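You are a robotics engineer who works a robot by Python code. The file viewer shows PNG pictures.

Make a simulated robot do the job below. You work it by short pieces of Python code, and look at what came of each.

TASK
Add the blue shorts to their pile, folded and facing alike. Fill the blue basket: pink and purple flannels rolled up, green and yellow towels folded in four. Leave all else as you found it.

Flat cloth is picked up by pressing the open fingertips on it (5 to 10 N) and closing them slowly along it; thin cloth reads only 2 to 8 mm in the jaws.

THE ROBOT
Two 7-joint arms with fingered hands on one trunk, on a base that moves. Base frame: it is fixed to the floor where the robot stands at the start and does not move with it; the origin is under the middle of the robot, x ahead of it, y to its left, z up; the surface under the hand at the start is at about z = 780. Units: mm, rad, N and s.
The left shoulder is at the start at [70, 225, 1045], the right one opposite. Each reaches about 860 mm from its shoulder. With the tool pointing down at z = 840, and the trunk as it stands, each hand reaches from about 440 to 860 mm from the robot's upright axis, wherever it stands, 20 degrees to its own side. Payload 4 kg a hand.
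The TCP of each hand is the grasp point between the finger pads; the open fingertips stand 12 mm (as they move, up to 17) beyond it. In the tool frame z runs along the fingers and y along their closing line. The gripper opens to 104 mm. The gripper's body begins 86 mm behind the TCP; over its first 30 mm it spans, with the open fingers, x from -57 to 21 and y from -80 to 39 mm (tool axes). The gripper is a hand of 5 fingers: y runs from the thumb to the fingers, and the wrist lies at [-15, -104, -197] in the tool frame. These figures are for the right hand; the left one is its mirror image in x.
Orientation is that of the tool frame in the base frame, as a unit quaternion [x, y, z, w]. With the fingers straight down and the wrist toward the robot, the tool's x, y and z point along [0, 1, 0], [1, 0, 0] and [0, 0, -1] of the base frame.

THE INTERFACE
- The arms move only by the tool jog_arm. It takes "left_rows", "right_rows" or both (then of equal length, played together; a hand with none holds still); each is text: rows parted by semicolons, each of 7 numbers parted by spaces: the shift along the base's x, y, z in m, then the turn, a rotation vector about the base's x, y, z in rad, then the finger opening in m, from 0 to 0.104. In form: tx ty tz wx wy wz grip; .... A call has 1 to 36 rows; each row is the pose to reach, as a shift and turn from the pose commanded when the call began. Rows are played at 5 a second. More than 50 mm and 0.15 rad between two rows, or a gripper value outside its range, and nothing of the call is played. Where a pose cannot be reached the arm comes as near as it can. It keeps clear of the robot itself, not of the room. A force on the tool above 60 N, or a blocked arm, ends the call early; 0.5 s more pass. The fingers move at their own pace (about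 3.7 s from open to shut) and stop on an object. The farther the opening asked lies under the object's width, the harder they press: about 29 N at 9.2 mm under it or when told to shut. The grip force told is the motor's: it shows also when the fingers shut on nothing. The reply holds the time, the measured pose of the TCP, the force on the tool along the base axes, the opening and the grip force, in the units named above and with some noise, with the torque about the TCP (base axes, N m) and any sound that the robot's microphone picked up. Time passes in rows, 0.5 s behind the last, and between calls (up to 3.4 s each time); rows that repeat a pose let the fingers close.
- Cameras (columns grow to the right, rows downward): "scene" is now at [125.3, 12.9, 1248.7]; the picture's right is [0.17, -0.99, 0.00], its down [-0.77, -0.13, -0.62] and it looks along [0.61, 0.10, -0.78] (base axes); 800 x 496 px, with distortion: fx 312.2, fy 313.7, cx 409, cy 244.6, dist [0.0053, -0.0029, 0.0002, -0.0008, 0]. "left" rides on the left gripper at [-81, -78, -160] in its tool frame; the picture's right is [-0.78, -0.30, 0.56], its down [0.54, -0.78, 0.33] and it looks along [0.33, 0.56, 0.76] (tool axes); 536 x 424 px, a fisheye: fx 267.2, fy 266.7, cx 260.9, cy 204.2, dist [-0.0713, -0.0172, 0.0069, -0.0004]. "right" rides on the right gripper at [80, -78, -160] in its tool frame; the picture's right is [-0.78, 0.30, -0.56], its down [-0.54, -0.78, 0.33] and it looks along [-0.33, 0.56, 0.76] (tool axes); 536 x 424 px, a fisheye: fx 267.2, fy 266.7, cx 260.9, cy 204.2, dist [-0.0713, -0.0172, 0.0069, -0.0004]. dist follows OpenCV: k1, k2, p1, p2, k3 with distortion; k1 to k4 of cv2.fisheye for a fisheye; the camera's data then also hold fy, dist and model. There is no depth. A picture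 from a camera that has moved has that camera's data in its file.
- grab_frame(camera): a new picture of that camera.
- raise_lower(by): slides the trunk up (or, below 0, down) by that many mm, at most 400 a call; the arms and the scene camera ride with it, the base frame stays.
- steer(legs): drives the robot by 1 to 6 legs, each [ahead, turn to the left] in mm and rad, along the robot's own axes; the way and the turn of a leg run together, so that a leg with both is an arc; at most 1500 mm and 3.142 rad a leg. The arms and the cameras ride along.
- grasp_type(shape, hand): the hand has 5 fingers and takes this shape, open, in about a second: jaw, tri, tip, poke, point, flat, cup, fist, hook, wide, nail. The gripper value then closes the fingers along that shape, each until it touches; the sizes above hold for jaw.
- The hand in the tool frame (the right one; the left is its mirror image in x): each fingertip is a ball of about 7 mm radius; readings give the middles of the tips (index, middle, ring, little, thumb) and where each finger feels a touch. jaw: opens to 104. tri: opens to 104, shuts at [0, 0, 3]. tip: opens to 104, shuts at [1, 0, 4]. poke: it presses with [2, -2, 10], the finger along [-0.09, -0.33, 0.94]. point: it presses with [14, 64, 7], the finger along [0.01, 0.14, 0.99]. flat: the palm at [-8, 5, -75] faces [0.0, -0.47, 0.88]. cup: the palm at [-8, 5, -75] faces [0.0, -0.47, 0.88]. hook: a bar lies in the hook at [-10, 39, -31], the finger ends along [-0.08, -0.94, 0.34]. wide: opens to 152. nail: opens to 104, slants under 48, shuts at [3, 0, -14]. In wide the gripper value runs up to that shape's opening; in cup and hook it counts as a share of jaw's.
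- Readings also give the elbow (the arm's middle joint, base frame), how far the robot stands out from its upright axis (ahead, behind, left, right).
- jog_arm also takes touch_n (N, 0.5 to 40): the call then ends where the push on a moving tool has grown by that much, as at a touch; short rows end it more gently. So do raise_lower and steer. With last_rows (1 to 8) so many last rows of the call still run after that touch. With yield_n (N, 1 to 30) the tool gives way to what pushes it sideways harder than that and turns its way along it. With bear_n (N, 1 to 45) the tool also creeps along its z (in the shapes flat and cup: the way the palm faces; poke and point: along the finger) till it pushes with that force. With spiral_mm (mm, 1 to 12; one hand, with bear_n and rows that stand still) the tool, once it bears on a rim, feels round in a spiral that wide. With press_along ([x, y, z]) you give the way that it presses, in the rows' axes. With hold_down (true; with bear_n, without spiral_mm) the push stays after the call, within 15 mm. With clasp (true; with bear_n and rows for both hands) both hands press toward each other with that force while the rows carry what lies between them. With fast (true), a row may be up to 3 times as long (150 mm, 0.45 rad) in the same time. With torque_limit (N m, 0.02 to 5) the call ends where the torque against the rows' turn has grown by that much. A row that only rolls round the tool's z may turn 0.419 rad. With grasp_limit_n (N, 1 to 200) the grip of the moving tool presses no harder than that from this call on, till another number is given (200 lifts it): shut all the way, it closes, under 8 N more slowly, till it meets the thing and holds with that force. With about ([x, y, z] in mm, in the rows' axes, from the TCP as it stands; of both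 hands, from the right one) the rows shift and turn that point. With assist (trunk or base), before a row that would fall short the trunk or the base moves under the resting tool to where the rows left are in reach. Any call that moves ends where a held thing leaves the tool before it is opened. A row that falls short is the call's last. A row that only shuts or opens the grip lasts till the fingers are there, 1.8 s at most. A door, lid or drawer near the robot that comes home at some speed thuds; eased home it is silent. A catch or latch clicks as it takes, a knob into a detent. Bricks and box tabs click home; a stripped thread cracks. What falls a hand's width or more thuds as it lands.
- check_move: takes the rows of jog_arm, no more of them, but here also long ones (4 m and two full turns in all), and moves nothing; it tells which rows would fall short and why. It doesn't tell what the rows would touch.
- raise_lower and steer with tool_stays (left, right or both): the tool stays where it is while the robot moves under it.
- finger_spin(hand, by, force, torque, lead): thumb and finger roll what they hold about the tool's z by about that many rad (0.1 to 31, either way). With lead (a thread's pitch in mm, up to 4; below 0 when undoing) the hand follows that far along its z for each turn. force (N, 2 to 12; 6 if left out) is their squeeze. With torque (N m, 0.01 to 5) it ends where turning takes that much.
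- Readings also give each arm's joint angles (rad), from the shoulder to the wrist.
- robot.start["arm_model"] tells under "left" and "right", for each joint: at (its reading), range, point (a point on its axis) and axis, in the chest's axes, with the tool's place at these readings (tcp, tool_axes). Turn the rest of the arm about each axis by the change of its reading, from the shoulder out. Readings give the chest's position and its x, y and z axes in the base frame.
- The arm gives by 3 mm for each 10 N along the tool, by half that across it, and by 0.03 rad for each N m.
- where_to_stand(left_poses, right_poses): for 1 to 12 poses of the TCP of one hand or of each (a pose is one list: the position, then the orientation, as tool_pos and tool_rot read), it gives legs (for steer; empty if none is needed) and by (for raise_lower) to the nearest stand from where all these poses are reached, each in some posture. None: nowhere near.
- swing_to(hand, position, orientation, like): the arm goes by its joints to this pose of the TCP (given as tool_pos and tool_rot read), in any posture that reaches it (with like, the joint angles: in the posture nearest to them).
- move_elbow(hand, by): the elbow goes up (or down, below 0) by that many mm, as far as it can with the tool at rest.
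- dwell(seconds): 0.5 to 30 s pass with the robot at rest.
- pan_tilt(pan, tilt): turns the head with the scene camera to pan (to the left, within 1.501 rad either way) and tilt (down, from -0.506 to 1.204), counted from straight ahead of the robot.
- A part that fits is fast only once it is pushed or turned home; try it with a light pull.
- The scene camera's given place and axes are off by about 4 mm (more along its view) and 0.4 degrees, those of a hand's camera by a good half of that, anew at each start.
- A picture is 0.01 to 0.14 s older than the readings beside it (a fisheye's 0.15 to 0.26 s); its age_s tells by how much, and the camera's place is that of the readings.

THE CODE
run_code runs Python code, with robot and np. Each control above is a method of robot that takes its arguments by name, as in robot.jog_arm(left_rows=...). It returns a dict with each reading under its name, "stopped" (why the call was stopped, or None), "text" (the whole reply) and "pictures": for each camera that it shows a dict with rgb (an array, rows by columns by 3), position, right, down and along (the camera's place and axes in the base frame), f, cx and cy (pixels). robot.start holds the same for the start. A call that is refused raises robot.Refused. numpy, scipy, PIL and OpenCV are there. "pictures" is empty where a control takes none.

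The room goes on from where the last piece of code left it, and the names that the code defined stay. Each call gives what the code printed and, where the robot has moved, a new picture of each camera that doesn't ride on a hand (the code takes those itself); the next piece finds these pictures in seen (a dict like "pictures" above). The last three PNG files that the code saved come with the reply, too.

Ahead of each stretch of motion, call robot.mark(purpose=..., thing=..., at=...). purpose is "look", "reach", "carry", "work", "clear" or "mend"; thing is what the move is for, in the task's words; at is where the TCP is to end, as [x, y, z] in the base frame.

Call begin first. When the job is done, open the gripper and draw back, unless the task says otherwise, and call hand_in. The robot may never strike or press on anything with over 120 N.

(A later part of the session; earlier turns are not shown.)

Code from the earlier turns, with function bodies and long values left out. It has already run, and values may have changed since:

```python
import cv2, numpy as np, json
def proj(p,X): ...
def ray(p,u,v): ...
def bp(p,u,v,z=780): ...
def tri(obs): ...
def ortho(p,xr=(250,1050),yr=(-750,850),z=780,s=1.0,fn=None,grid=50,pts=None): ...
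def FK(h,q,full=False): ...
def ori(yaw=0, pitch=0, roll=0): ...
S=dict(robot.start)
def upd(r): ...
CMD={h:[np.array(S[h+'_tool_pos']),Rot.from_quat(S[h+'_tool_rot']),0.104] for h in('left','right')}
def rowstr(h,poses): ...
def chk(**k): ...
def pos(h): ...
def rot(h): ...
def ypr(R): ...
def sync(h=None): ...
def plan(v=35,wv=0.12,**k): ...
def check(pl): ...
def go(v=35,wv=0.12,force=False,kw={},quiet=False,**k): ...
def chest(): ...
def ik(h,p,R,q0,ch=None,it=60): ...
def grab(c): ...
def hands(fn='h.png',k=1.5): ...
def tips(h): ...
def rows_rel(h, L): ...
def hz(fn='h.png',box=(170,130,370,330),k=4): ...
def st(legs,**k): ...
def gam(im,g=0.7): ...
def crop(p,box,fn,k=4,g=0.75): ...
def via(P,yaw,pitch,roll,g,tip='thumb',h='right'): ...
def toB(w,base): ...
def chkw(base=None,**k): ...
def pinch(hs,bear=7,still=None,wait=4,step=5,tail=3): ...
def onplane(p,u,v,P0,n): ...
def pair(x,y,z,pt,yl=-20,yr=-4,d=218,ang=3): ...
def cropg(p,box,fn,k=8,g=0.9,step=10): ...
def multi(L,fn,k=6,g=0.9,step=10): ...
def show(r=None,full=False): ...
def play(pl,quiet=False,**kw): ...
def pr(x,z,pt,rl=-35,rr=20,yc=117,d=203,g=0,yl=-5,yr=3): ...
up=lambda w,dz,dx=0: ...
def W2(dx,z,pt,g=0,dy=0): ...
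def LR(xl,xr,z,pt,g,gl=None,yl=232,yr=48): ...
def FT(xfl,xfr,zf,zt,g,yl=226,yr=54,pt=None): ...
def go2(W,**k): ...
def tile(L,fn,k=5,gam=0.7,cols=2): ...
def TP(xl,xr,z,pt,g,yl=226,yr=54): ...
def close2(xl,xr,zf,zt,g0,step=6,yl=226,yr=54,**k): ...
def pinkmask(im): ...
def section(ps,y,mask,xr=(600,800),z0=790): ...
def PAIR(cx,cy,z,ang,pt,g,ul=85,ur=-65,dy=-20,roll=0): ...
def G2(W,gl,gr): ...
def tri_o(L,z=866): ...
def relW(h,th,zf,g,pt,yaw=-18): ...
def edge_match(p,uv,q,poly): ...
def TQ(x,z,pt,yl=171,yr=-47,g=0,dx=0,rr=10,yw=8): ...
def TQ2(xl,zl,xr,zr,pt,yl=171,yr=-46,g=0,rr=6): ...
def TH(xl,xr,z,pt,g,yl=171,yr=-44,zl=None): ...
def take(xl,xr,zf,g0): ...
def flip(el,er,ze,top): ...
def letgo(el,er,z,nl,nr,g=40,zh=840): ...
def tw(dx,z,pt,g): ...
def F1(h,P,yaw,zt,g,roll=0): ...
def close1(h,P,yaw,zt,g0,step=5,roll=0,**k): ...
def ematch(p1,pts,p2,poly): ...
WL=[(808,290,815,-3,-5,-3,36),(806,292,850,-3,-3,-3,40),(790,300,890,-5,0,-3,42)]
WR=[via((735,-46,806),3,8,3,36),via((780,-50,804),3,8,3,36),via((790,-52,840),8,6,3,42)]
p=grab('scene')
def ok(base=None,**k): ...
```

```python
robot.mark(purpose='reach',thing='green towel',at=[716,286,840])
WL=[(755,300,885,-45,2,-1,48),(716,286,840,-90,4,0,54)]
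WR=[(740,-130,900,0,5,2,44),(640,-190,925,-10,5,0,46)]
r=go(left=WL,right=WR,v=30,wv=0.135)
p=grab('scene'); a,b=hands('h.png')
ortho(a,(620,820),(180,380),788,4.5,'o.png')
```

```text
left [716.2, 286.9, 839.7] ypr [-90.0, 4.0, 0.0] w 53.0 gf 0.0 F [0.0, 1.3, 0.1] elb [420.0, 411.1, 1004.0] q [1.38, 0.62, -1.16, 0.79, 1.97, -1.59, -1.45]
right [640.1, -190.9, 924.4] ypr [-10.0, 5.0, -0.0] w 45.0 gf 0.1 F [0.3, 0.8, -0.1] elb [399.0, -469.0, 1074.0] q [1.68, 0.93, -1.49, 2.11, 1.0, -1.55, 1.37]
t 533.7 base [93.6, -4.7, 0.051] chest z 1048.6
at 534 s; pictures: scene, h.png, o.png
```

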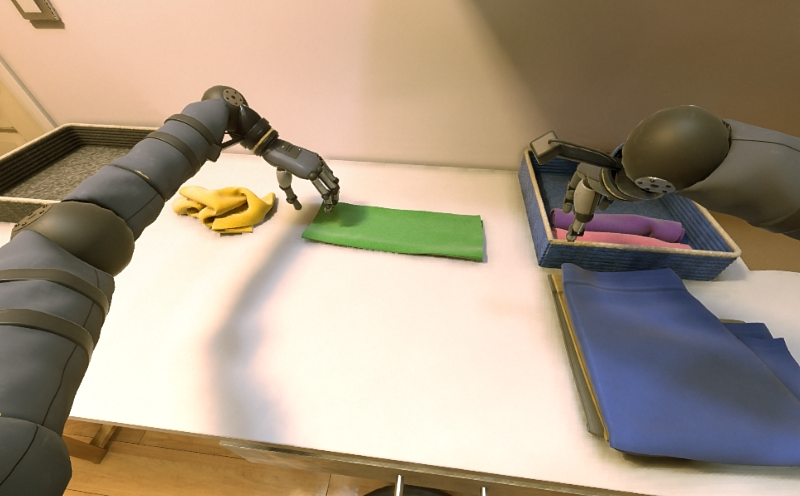

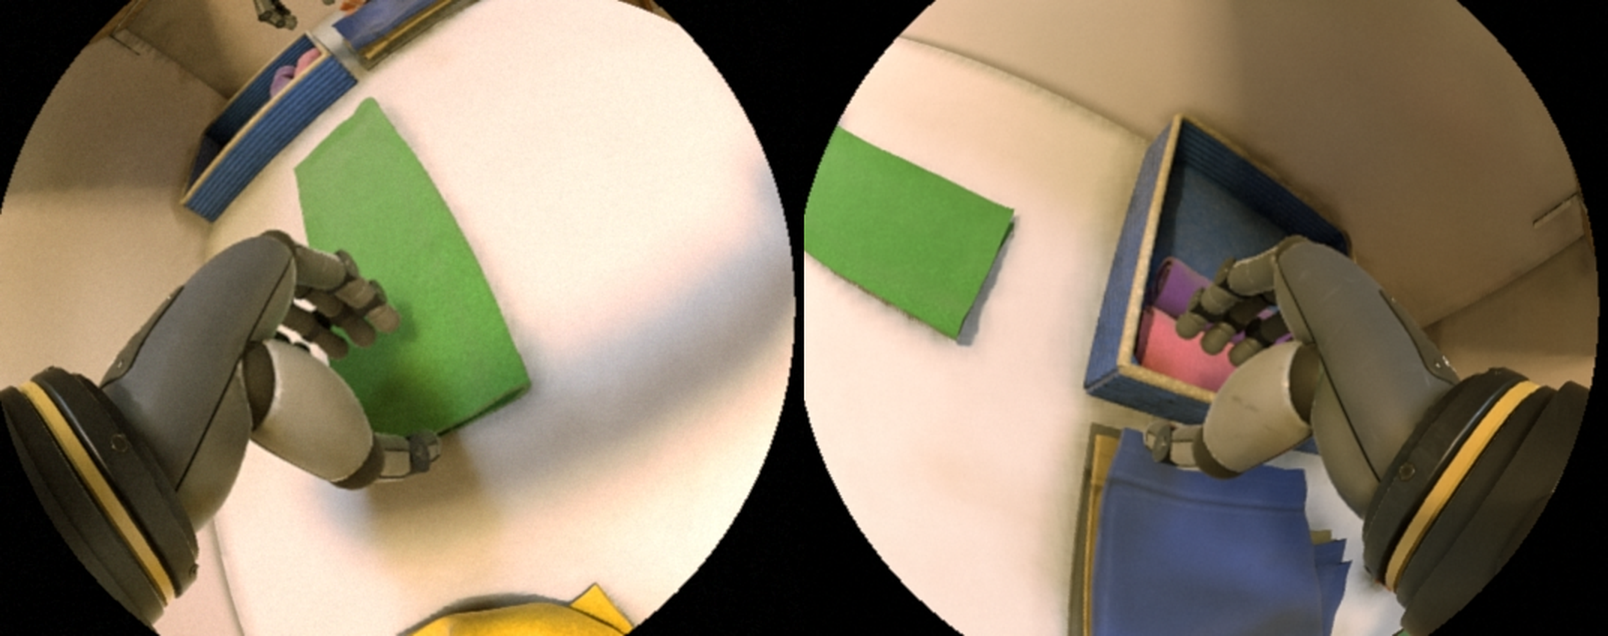

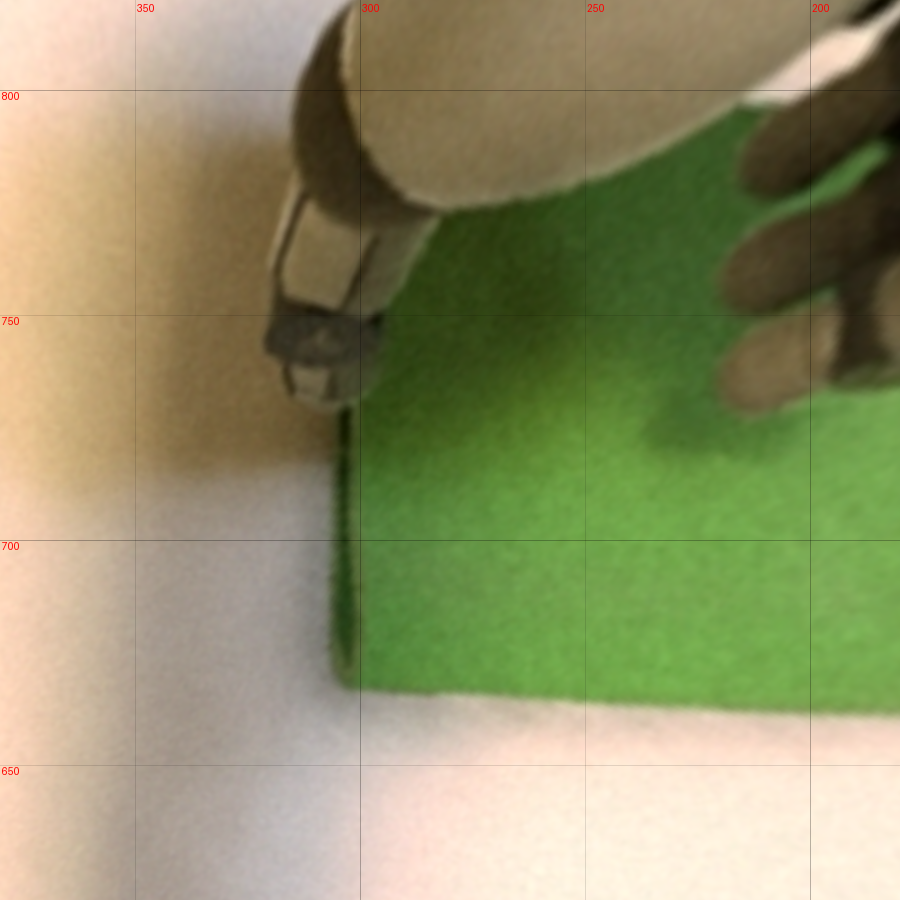

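```python
P=(727,253,792.5)
w=F1('left',P,-90,785.5,52)
robot.mark(purpose='reach',thing='green towel',at=[round(v) for v in w[:3]])
r=go(left=[up(w,22),up(w,8),w],v=[18,8,4],quiet=True)
print(tips('left'),S['left_contact_force'])
if not r['stopped']:
    r=close1('left',P,-90,785.5,52)
    a,b=hands('h.png')
    tile([(a,(150,150,420,400))],'t.png',4,0.7,1)
```

```text
[[719. 253. 794.]
 [735. 252. 796.]
 [752. 252. 798.]
 [767. 251. 811.]
 [724. 321. 789.]] [0.1, 2.6, 3.6]
left [724.7, 264.6, 793.7] ypr [-90.0, 19.0, 0.0] w 8.7 gf 28.7 F [0.2, 2.8, 6.1] elb [434.0, 378.0, 970.0] q [1.27, 0.49, -1.03, 0.5, 2.08, -1.63, -1.67]
right [639.6, -191.1, 924.7] ypr [-10.0, 5.0, -0.0] w 45.0 gf 0.0 F [0.4, -0.9, -0.5] elb [399.0, -469.0, 1074.0] q [1.68, 0.93, -1.49, 2.11, 1.0, -1.55, 1.37]
t 538.7 base [93.6, -4.7, 0.051] chest z 1048.6
at 539 s; pictures: scene, h.png, t.png
```

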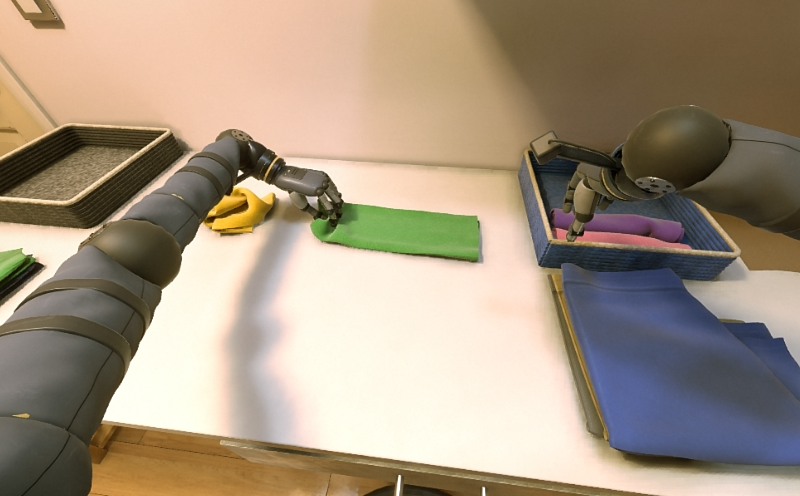

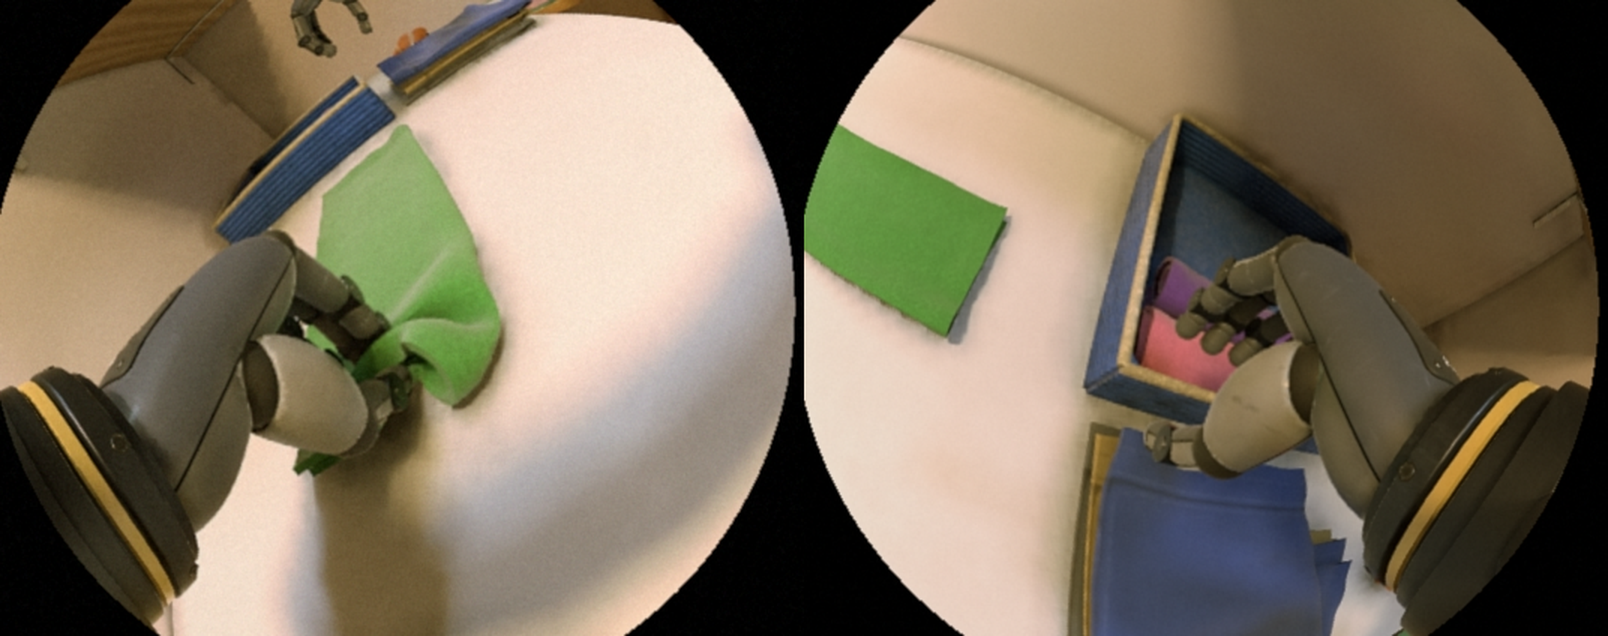

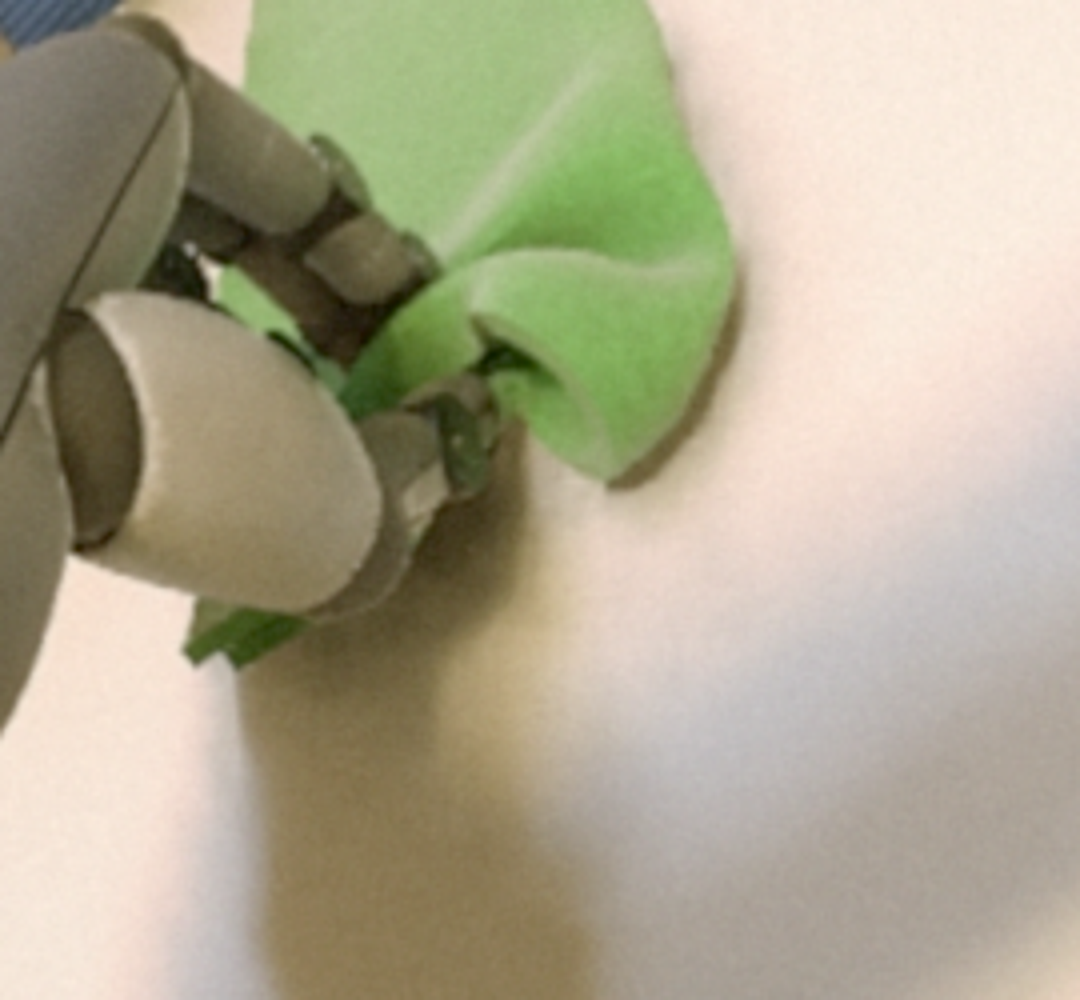

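```python
print(pos('left'),CMD['left'][2])
robot.mark(purpose='work',thing='green towel',at=[724,130,905])
r=go(left=[(725,260,815,-90,17,0,0),(725,215,870,-90,12,0,0),(724,135,905,-90,4,0,0)],v=[12,22,24])
p=grab('scene'); a,b=hands('h.png')
tile([(p,(300,120,520,290))],'t.png',5,0.8,1)
```

```text
[724.7 264.6 793.7] 0.0
left [724.1, 134.8, 904.5] ypr [-90.0, 4.0, -0.0] w 1.9 gf 28.7 F [-0.8, 1.8, -0.3] elb [454.0, 357.0, 1031.0] q [1.49, 0.43, -1.2, 0.94, 1.95, -1.48, -1.11]
right [640.1, -191.1, 924.3] ypr [-10.0, 5.0, -0.0] w 45.0 gf 0.0 F [-0.3, -0.1, -1.6] elb [399.0, -469.0, 1074.0] q [1.68, 0.93, -1.49, 2.11, 1.0, -1.55, 1.37]
t 541.0 base [93.6, -4.7, 0.051] chest z 1048.3
at 541 s; pictures: scene, h.png, t.png
```

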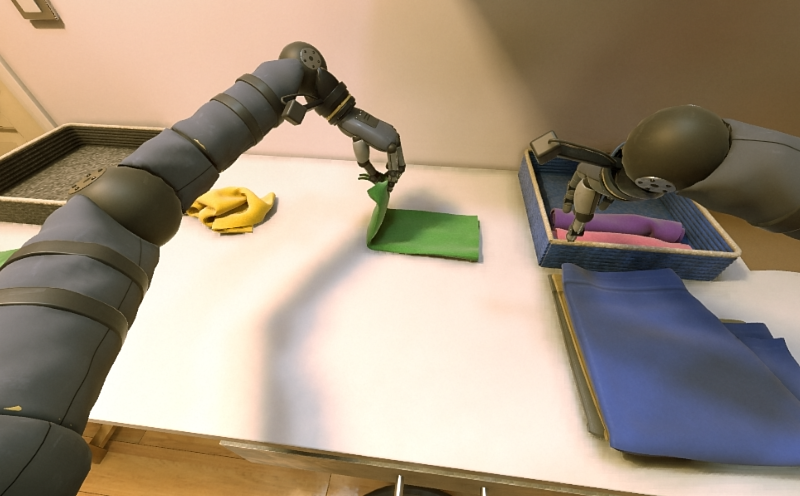

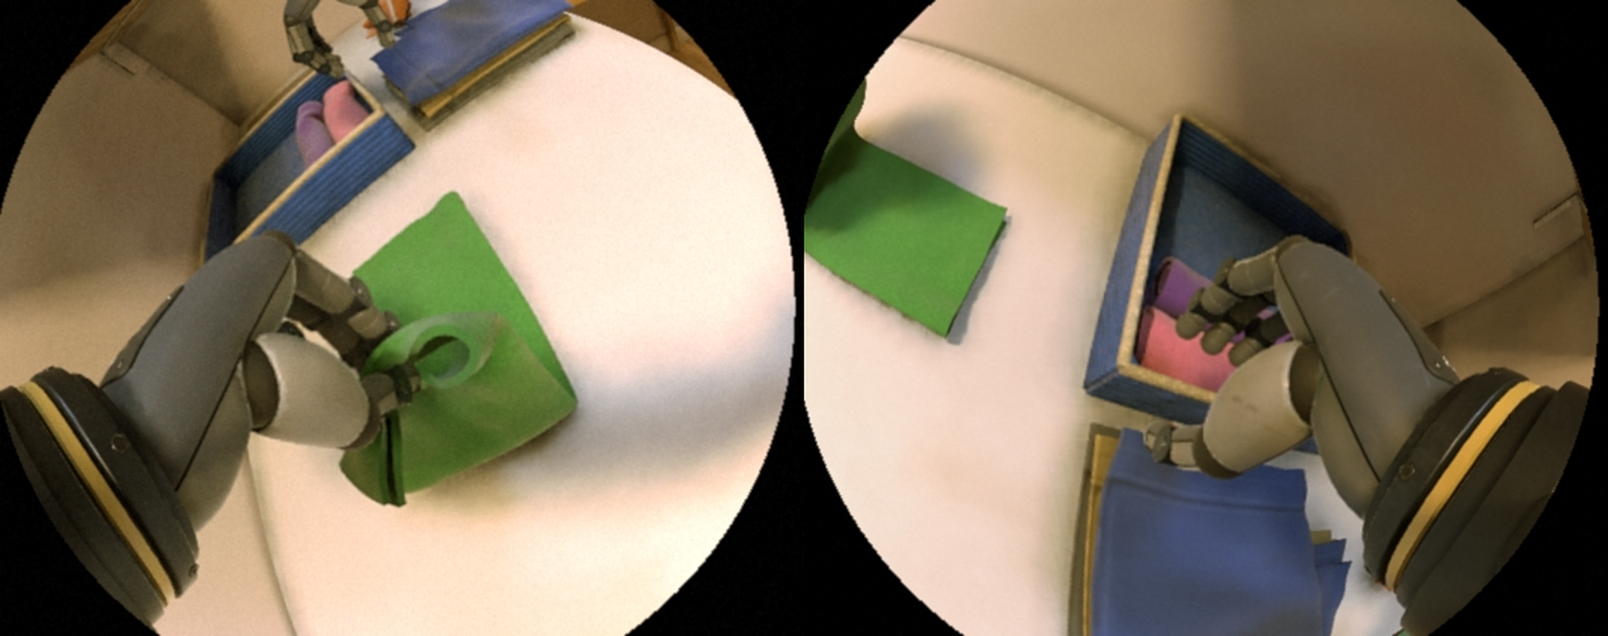

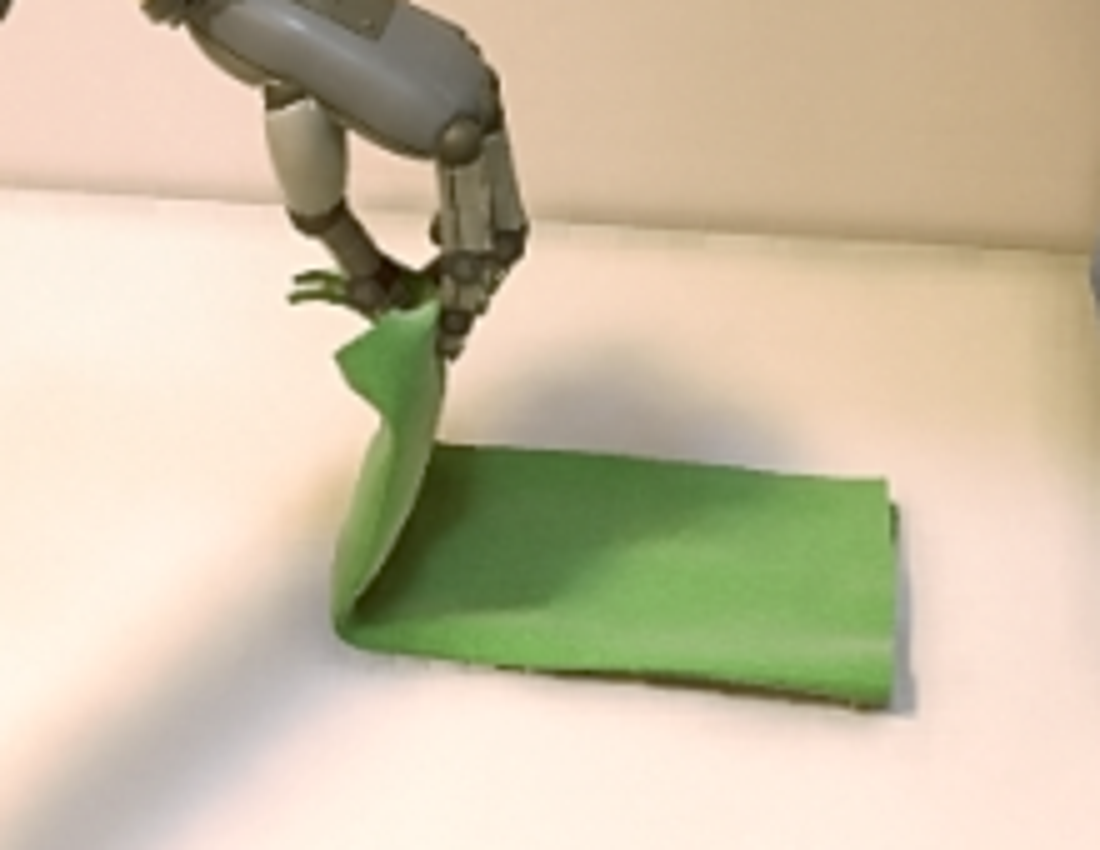

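```python
robot.mark(purpose='work',thing='green towel',at=[722,-26,822])
r=go(left=[(723,70,900,-90,-4,0,0),(722,5,860,-90,-12,1,0),(721,-24,826,-90,-16,2,0)],v=[22,20,12])
p=grab('scene'); a,b=hands('h.png')
tile([(p,(350,150,520,290)),(b,(10,60,170,240))],'t.png',5,0.8,2)
ortho(p,(620,860),(-130,170),796,4,'o.png')
```

```text
left [720.4, -24.1, 824.8] ypr [-90.0, -16.0, 2.0] w 1.9 gf 29.4 F [-0.3, 0.2, -0.2] elb [483.0, 212.0, 1030.0] q [1.51, -0.02, -1.43, 0.76, 1.68, -1.36, -0.87]
right [640.2, -190.9, 924.4] ypr [-10.0, 5.0, -0.0] w 45.0 gf 0.0 F [-0.2, -0.6, -1.3] elb [400.0, -469.0, 1073.0] q [1.68, 0.93, -1.48, 2.1, 1.0, -1.55, 1.37]
t 544.0 base [93.6, -4.7, 0.051] chest z 1047.4
at 544 s; pictures: scene, h.png, t.png, o.png
```

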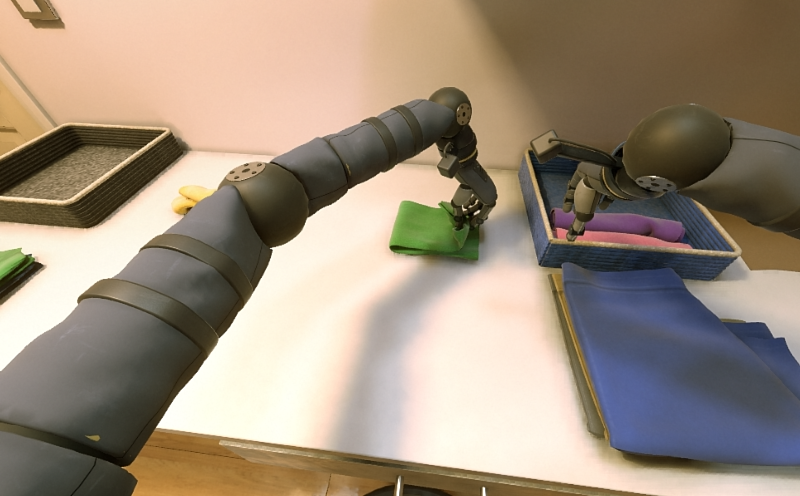

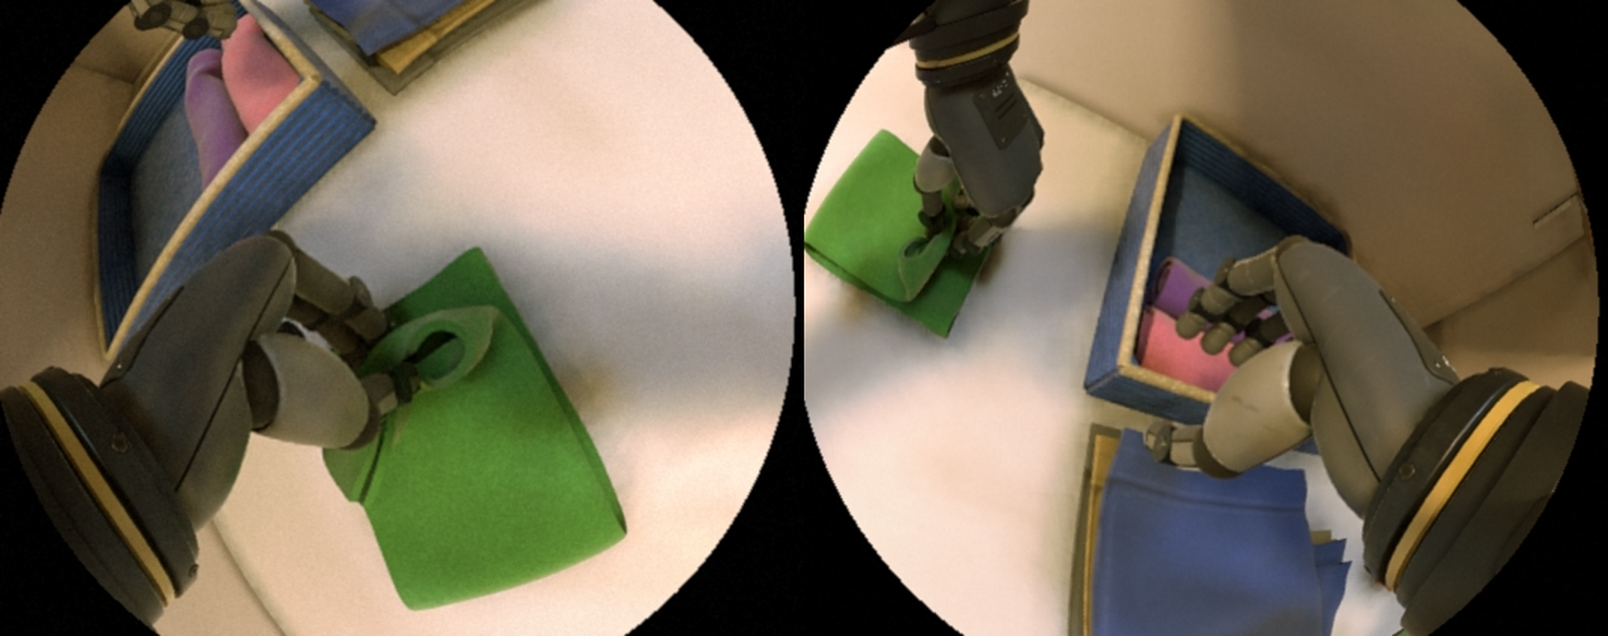

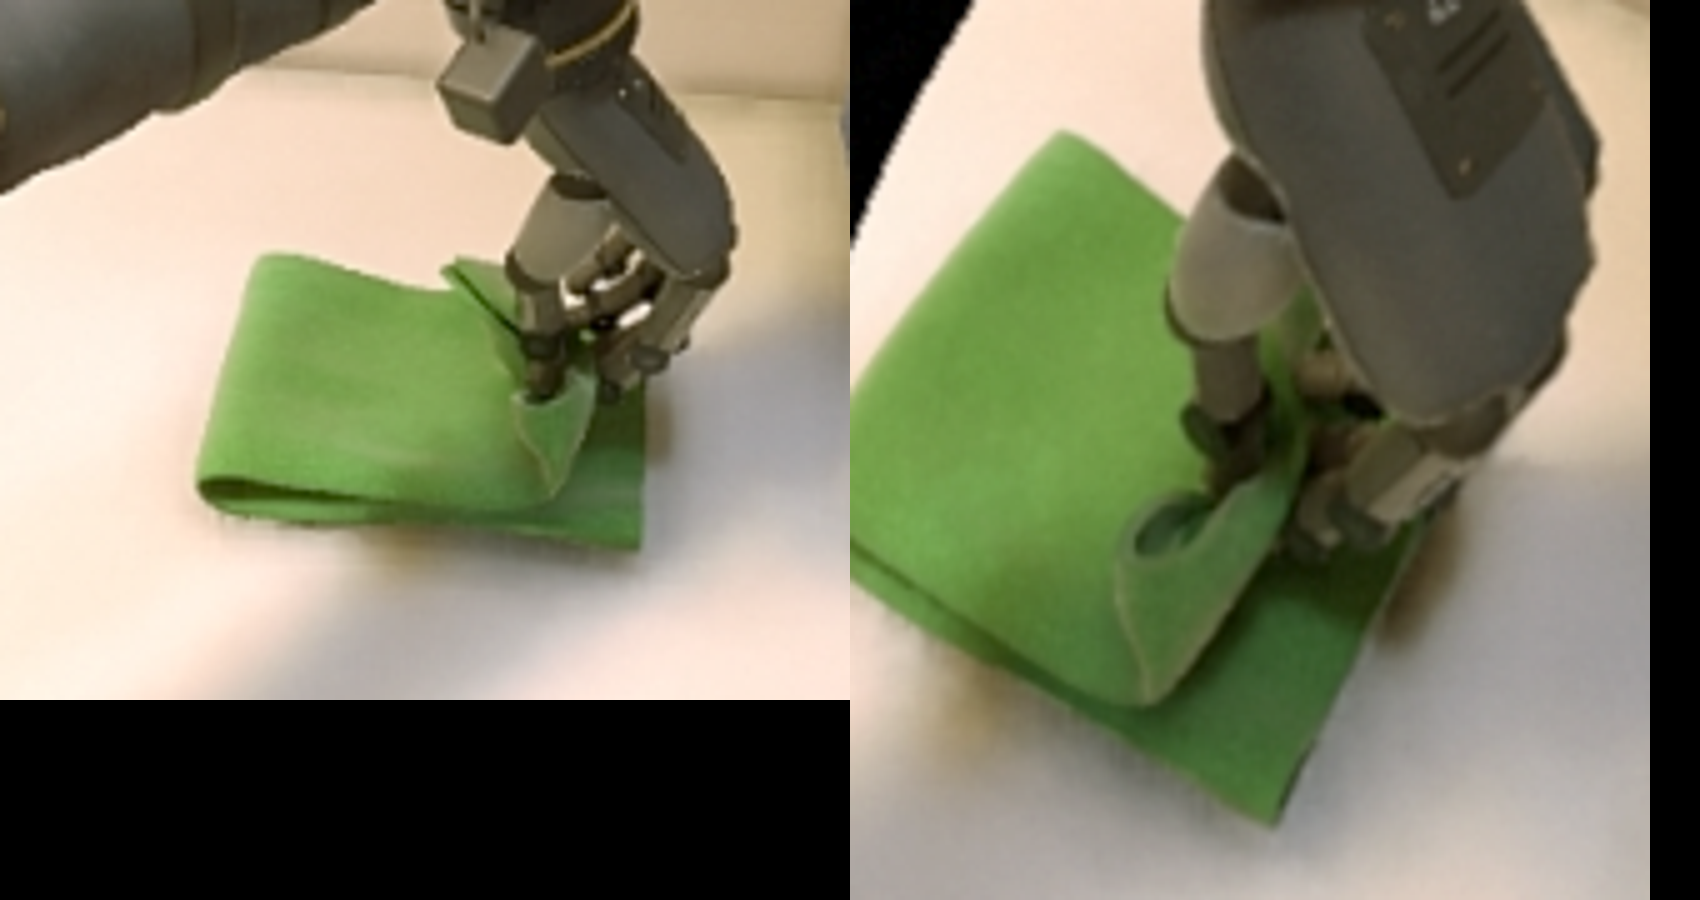

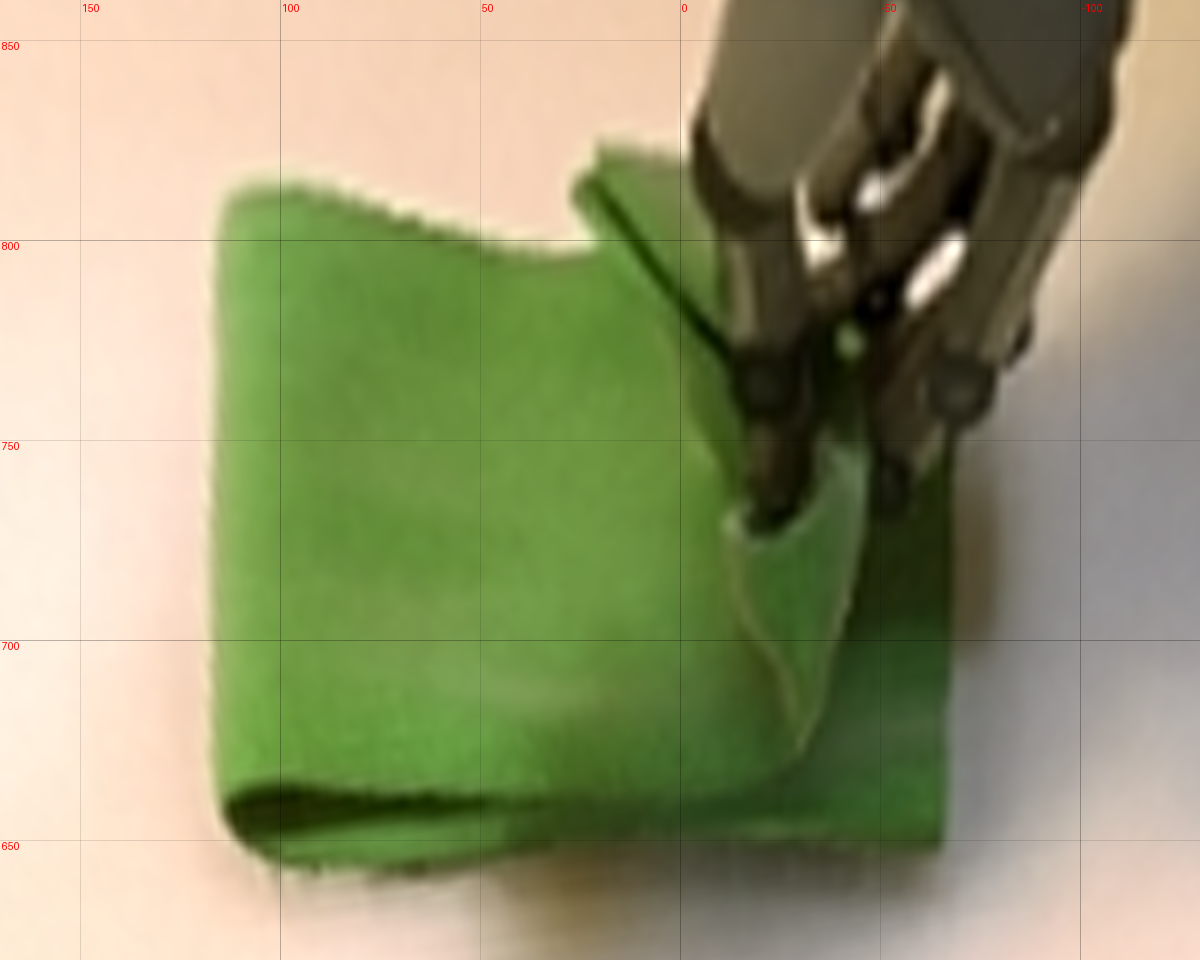

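```python
robot.mark(purpose='work',thing='green towel',at=[720,-85,830])
V=lambda y,z,pt,g,ro=2: via((720,y,z),-90,pt,ro,g,h='left')
W=[V(-15,824,-14,14),V(-17,823,-8,28),V(-24,821,0,40),V(-42,817,6,48),V(-58,816,8,50)]
r=go(left=W,v=[3,4,5,10,10])
p=grab('scene'); a,b=hands('h.png')
tile([(p,(350,150,520,290)),(b,(10,60,170,240))],'t.png',5,0.8,2)
```

```text
left [720.5, -88.9, 824.3] ypr [-90.0, 8.0, 2.0] w 49.3 gf 0.1 F [0.2, 1.6, 0.0] elb [478.0, 223.0, 987.0] q [1.37, 0.01, -1.24, 0.79, 1.82, -1.16, -1.01]
right [640.2, -191.1, 924.4] ypr [-10.0, 5.0, -0.0] w 45.0 gf 0.0 F [0.0, -0.6, -0.5] elb [399.0, -469.0, 1073.0] q [1.68, 0.93, -1.48, 2.11, 1.0, -1.55, 1.37]
t 547.0 base [93.6, -4.7, 0.051] chest z 1047.6
at 547 s; pictures: scene, h.png, t.png
```

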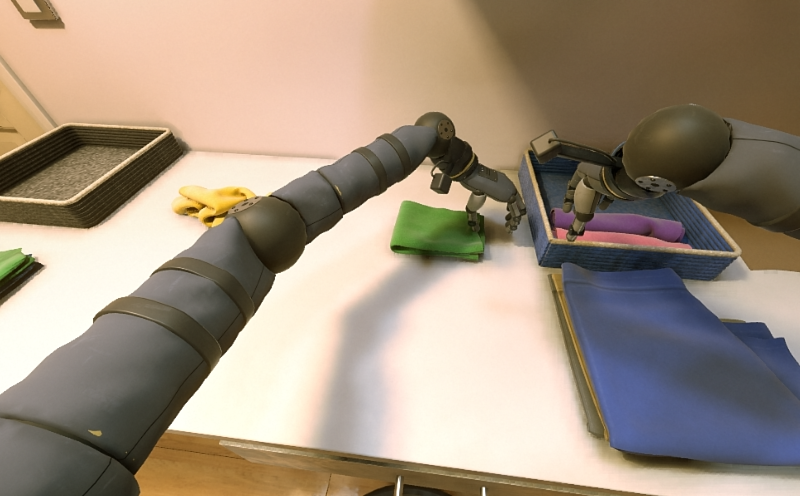

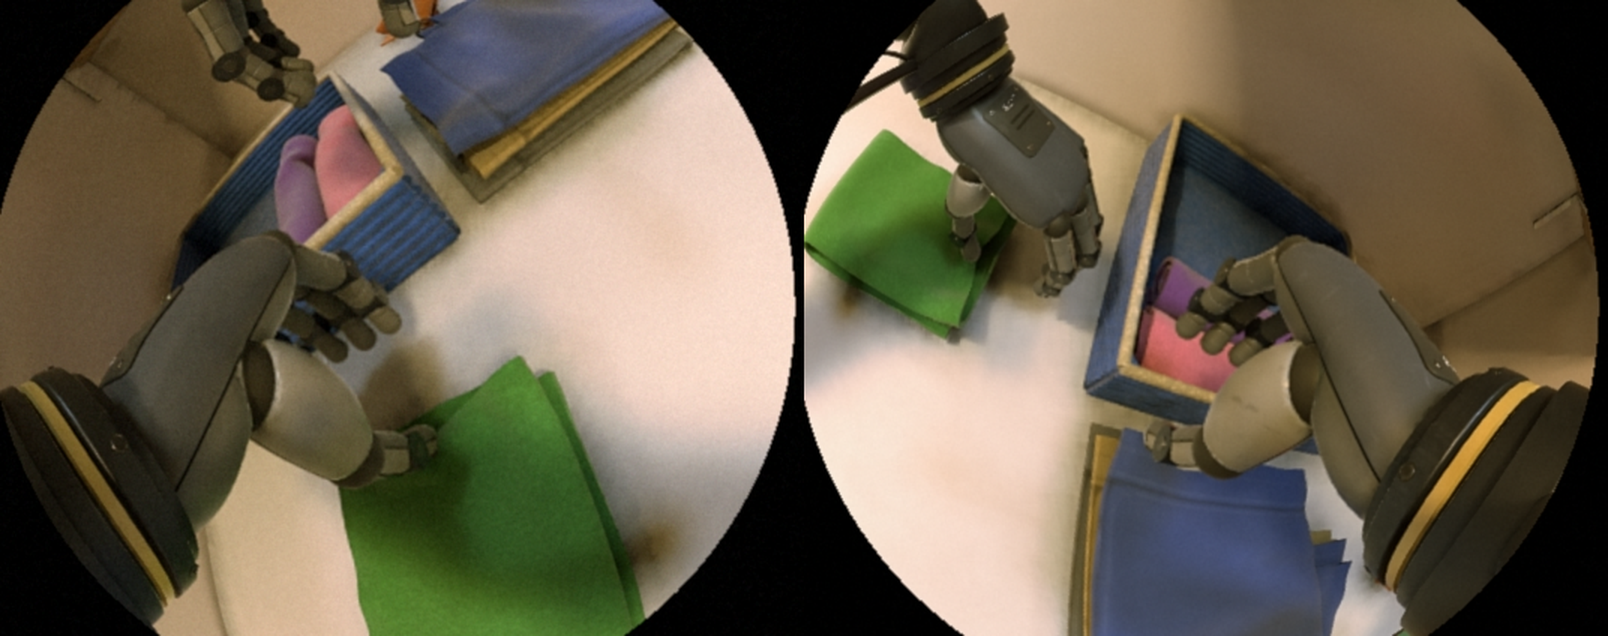

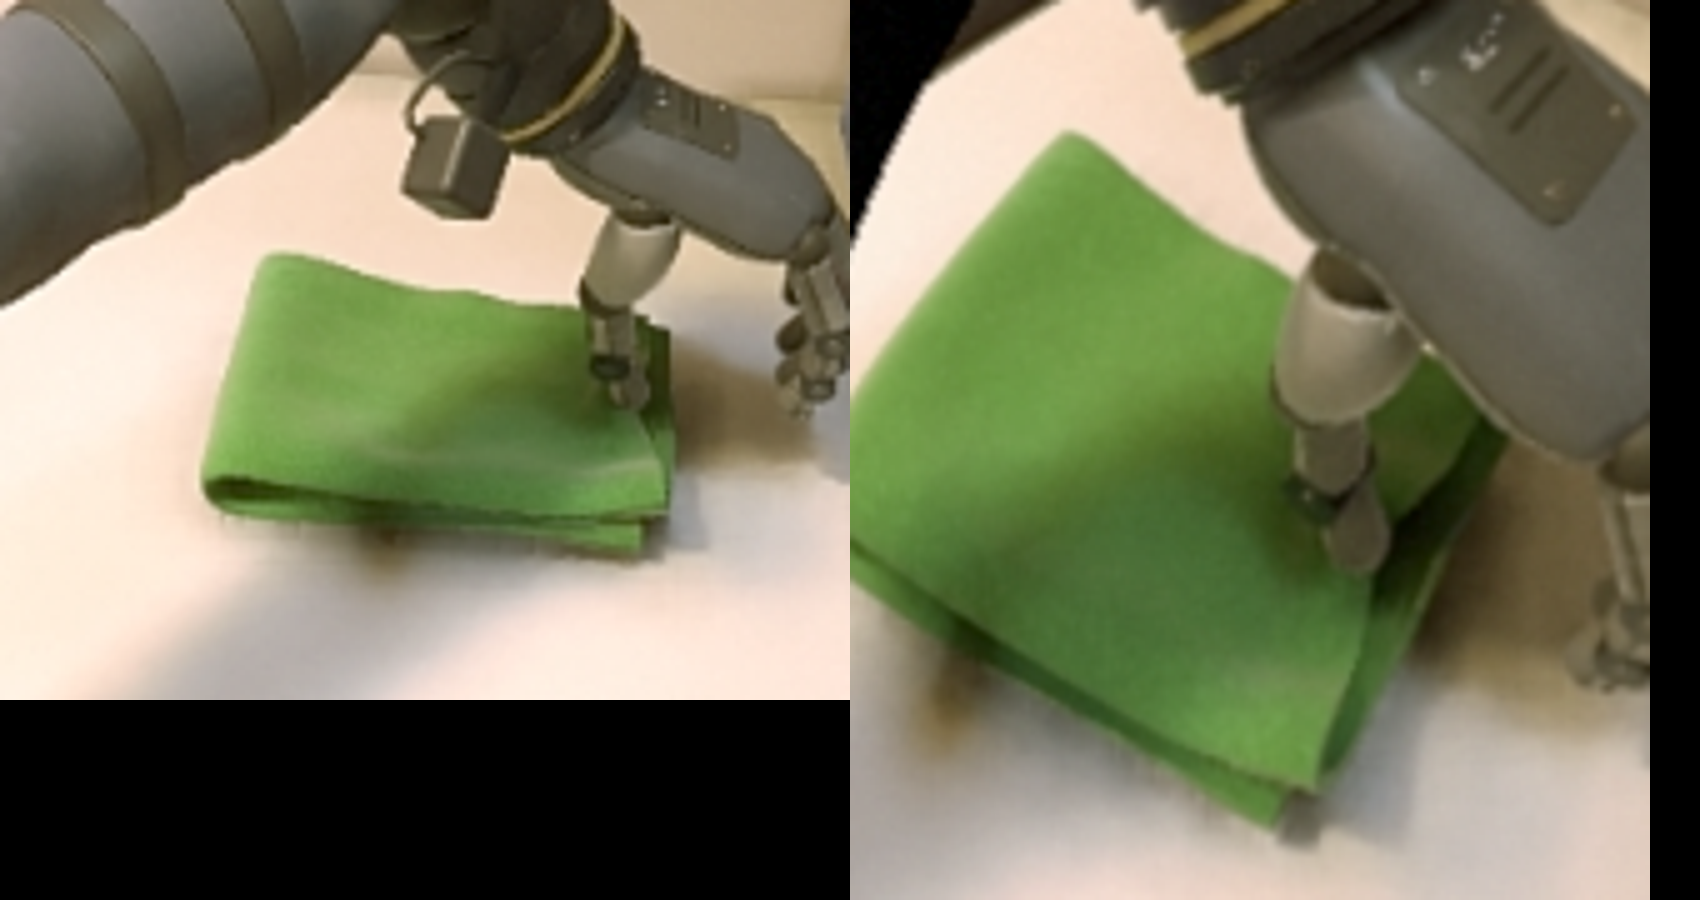

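```python
robot.mark(purpose='reach',thing='green towel',at=[662,18,870])
WL=[(720,-85,860,-88,8,2,50),(715,40,915,-68,8,1,50),(700,260,935,-30,8,0,50),(670,450,930,10,8,0,50)]
WR=[(640,-190,925,-10,5,0,46),(640,-185,925,-10,5,0,46),(645,-100,915,-5,10,0,46),(660,18,868,0,16,0,44)]
r=go(left=WL,right=WR,v=[18,35,40,40],wv=0.135)
p=grab('scene'); a,b=hands('h.png')
aY,pY,bY=a,p,b
ortho(b,(600,840),(-110,150),795,3.5,'o.png')
```

```text
left [669.7, 449.5, 930.7] ypr [10.0, 8.0, -0.0] w 49.6 gf 0.0 F [-1.5, 1.4, -0.5] elb [250.0, 538.0, 1045.0] q [1.51, 1.28, -1.3, 1.72, 1.16, -1.12, 0.61]
right [660.0, 18.2, 868.4] ypr [-0.0, 16.0, 0.0] w 43.4 gf 0.0 F [-0.3, -1.4, 0.7] elb [496.0, -305.9, 1049.0] q [1.58, 0.35, -1.64, 1.91, 0.64, -1.56, 1.65]
t 550.9 base [93.6, -4.7, 0.051] chest z 1047.1
at 551 s; pictures: scene, h.png, o.png
```

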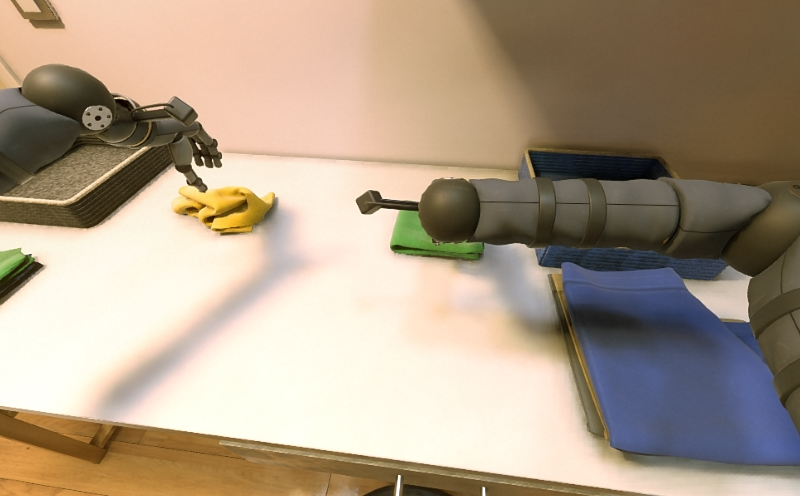

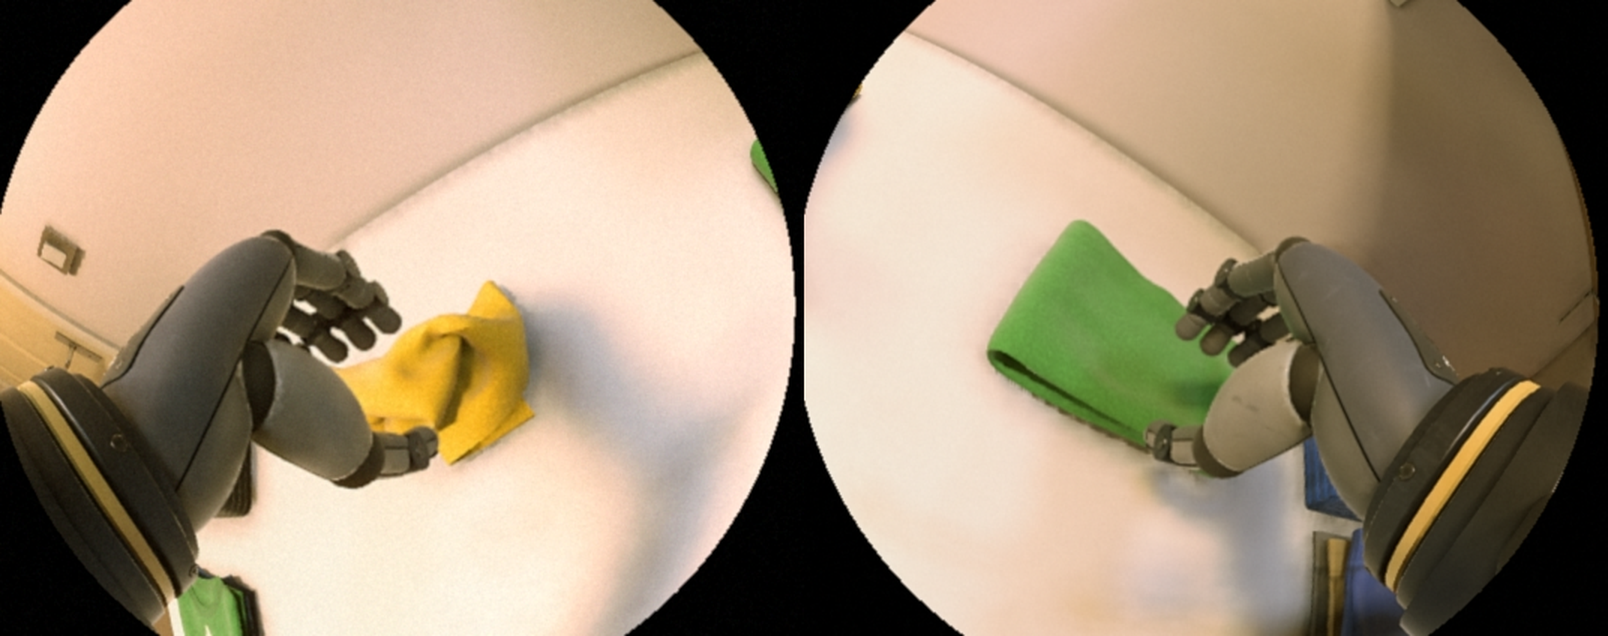

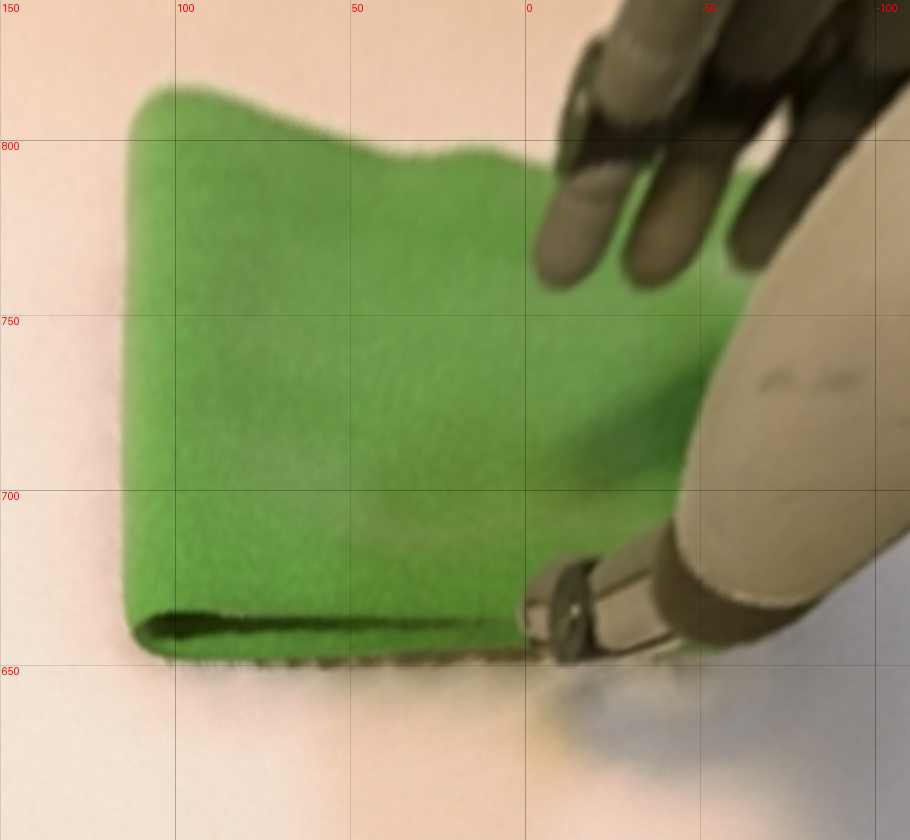

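```python
P=(695,19,803.5)
w=F1('right',P,0,786,44)
robot.mark(purpose='reach',thing='green towel',at=[round(v) for v in w[:3]])
r=go(right=[up(w,30),up(w,10),w],v=[20,8,4],quiet=True)
print(tips('right'),S['right_contact_force'])
def close3(h,P,yaw,zt,g0,pmax=35,step=5,**k):
    W=[]
    for g in np.linspace(g0,8,int(np.ceil((g0-8)/step))+1)[1:]:
        pt=min(pmax,np.degrees(np.arcsin(min(1,(P[2]-zt)/(g+14)))))
        W.append(via(P,yaw,pt,0,g,tip='mid',h=h))
    W+=[(*W[-1][:6],0)]*3
    return play({h:[(np.array(q[:3]),ori(*q[3:6]),q[6]/1000) for q in W]},**k)
if not r['stopped']:
    r=close3('right',P,0,786,44,step=4,grasp_limit_n=18)
    a,b=hands('h.png')
    tile([(b,(60,100,340,360))],'t.png',4,0.7,1)
```

```text
[[695.  28. 807.]
 [695.  12. 807.]
 [693.  -6. 810.]
 [692. -21. 822.]
 [639.  23. 790.]] [-1.6, -0.2, 6.1]
left [669.6, 450.0, 930.5] ypr [10.0, 8.0, -0.0] w 49.6 gf 0.0 F [-0.8, 1.2, 0.1] elb [250.0, 538.0, 1046.0] q [1.51, 1.28, -1.3, 1.72, 1.16, -1.12, 0.61]
right [684.5, 21.1, 799.4] ypr [0.0, 35.0, -0.0] w 14.6 gf 17.6 F [0.1, -1.5, 0.2] elb [495.0, -290.0, 994.0] q [1.42, 0.3, -1.88, 1.86, 0.08, -1.58, 1.87]
t 555.8 base [93.6, -4.7, 0.051] chest z 1047.9
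at 556 s; pictures: scene, h.png, t.png
```

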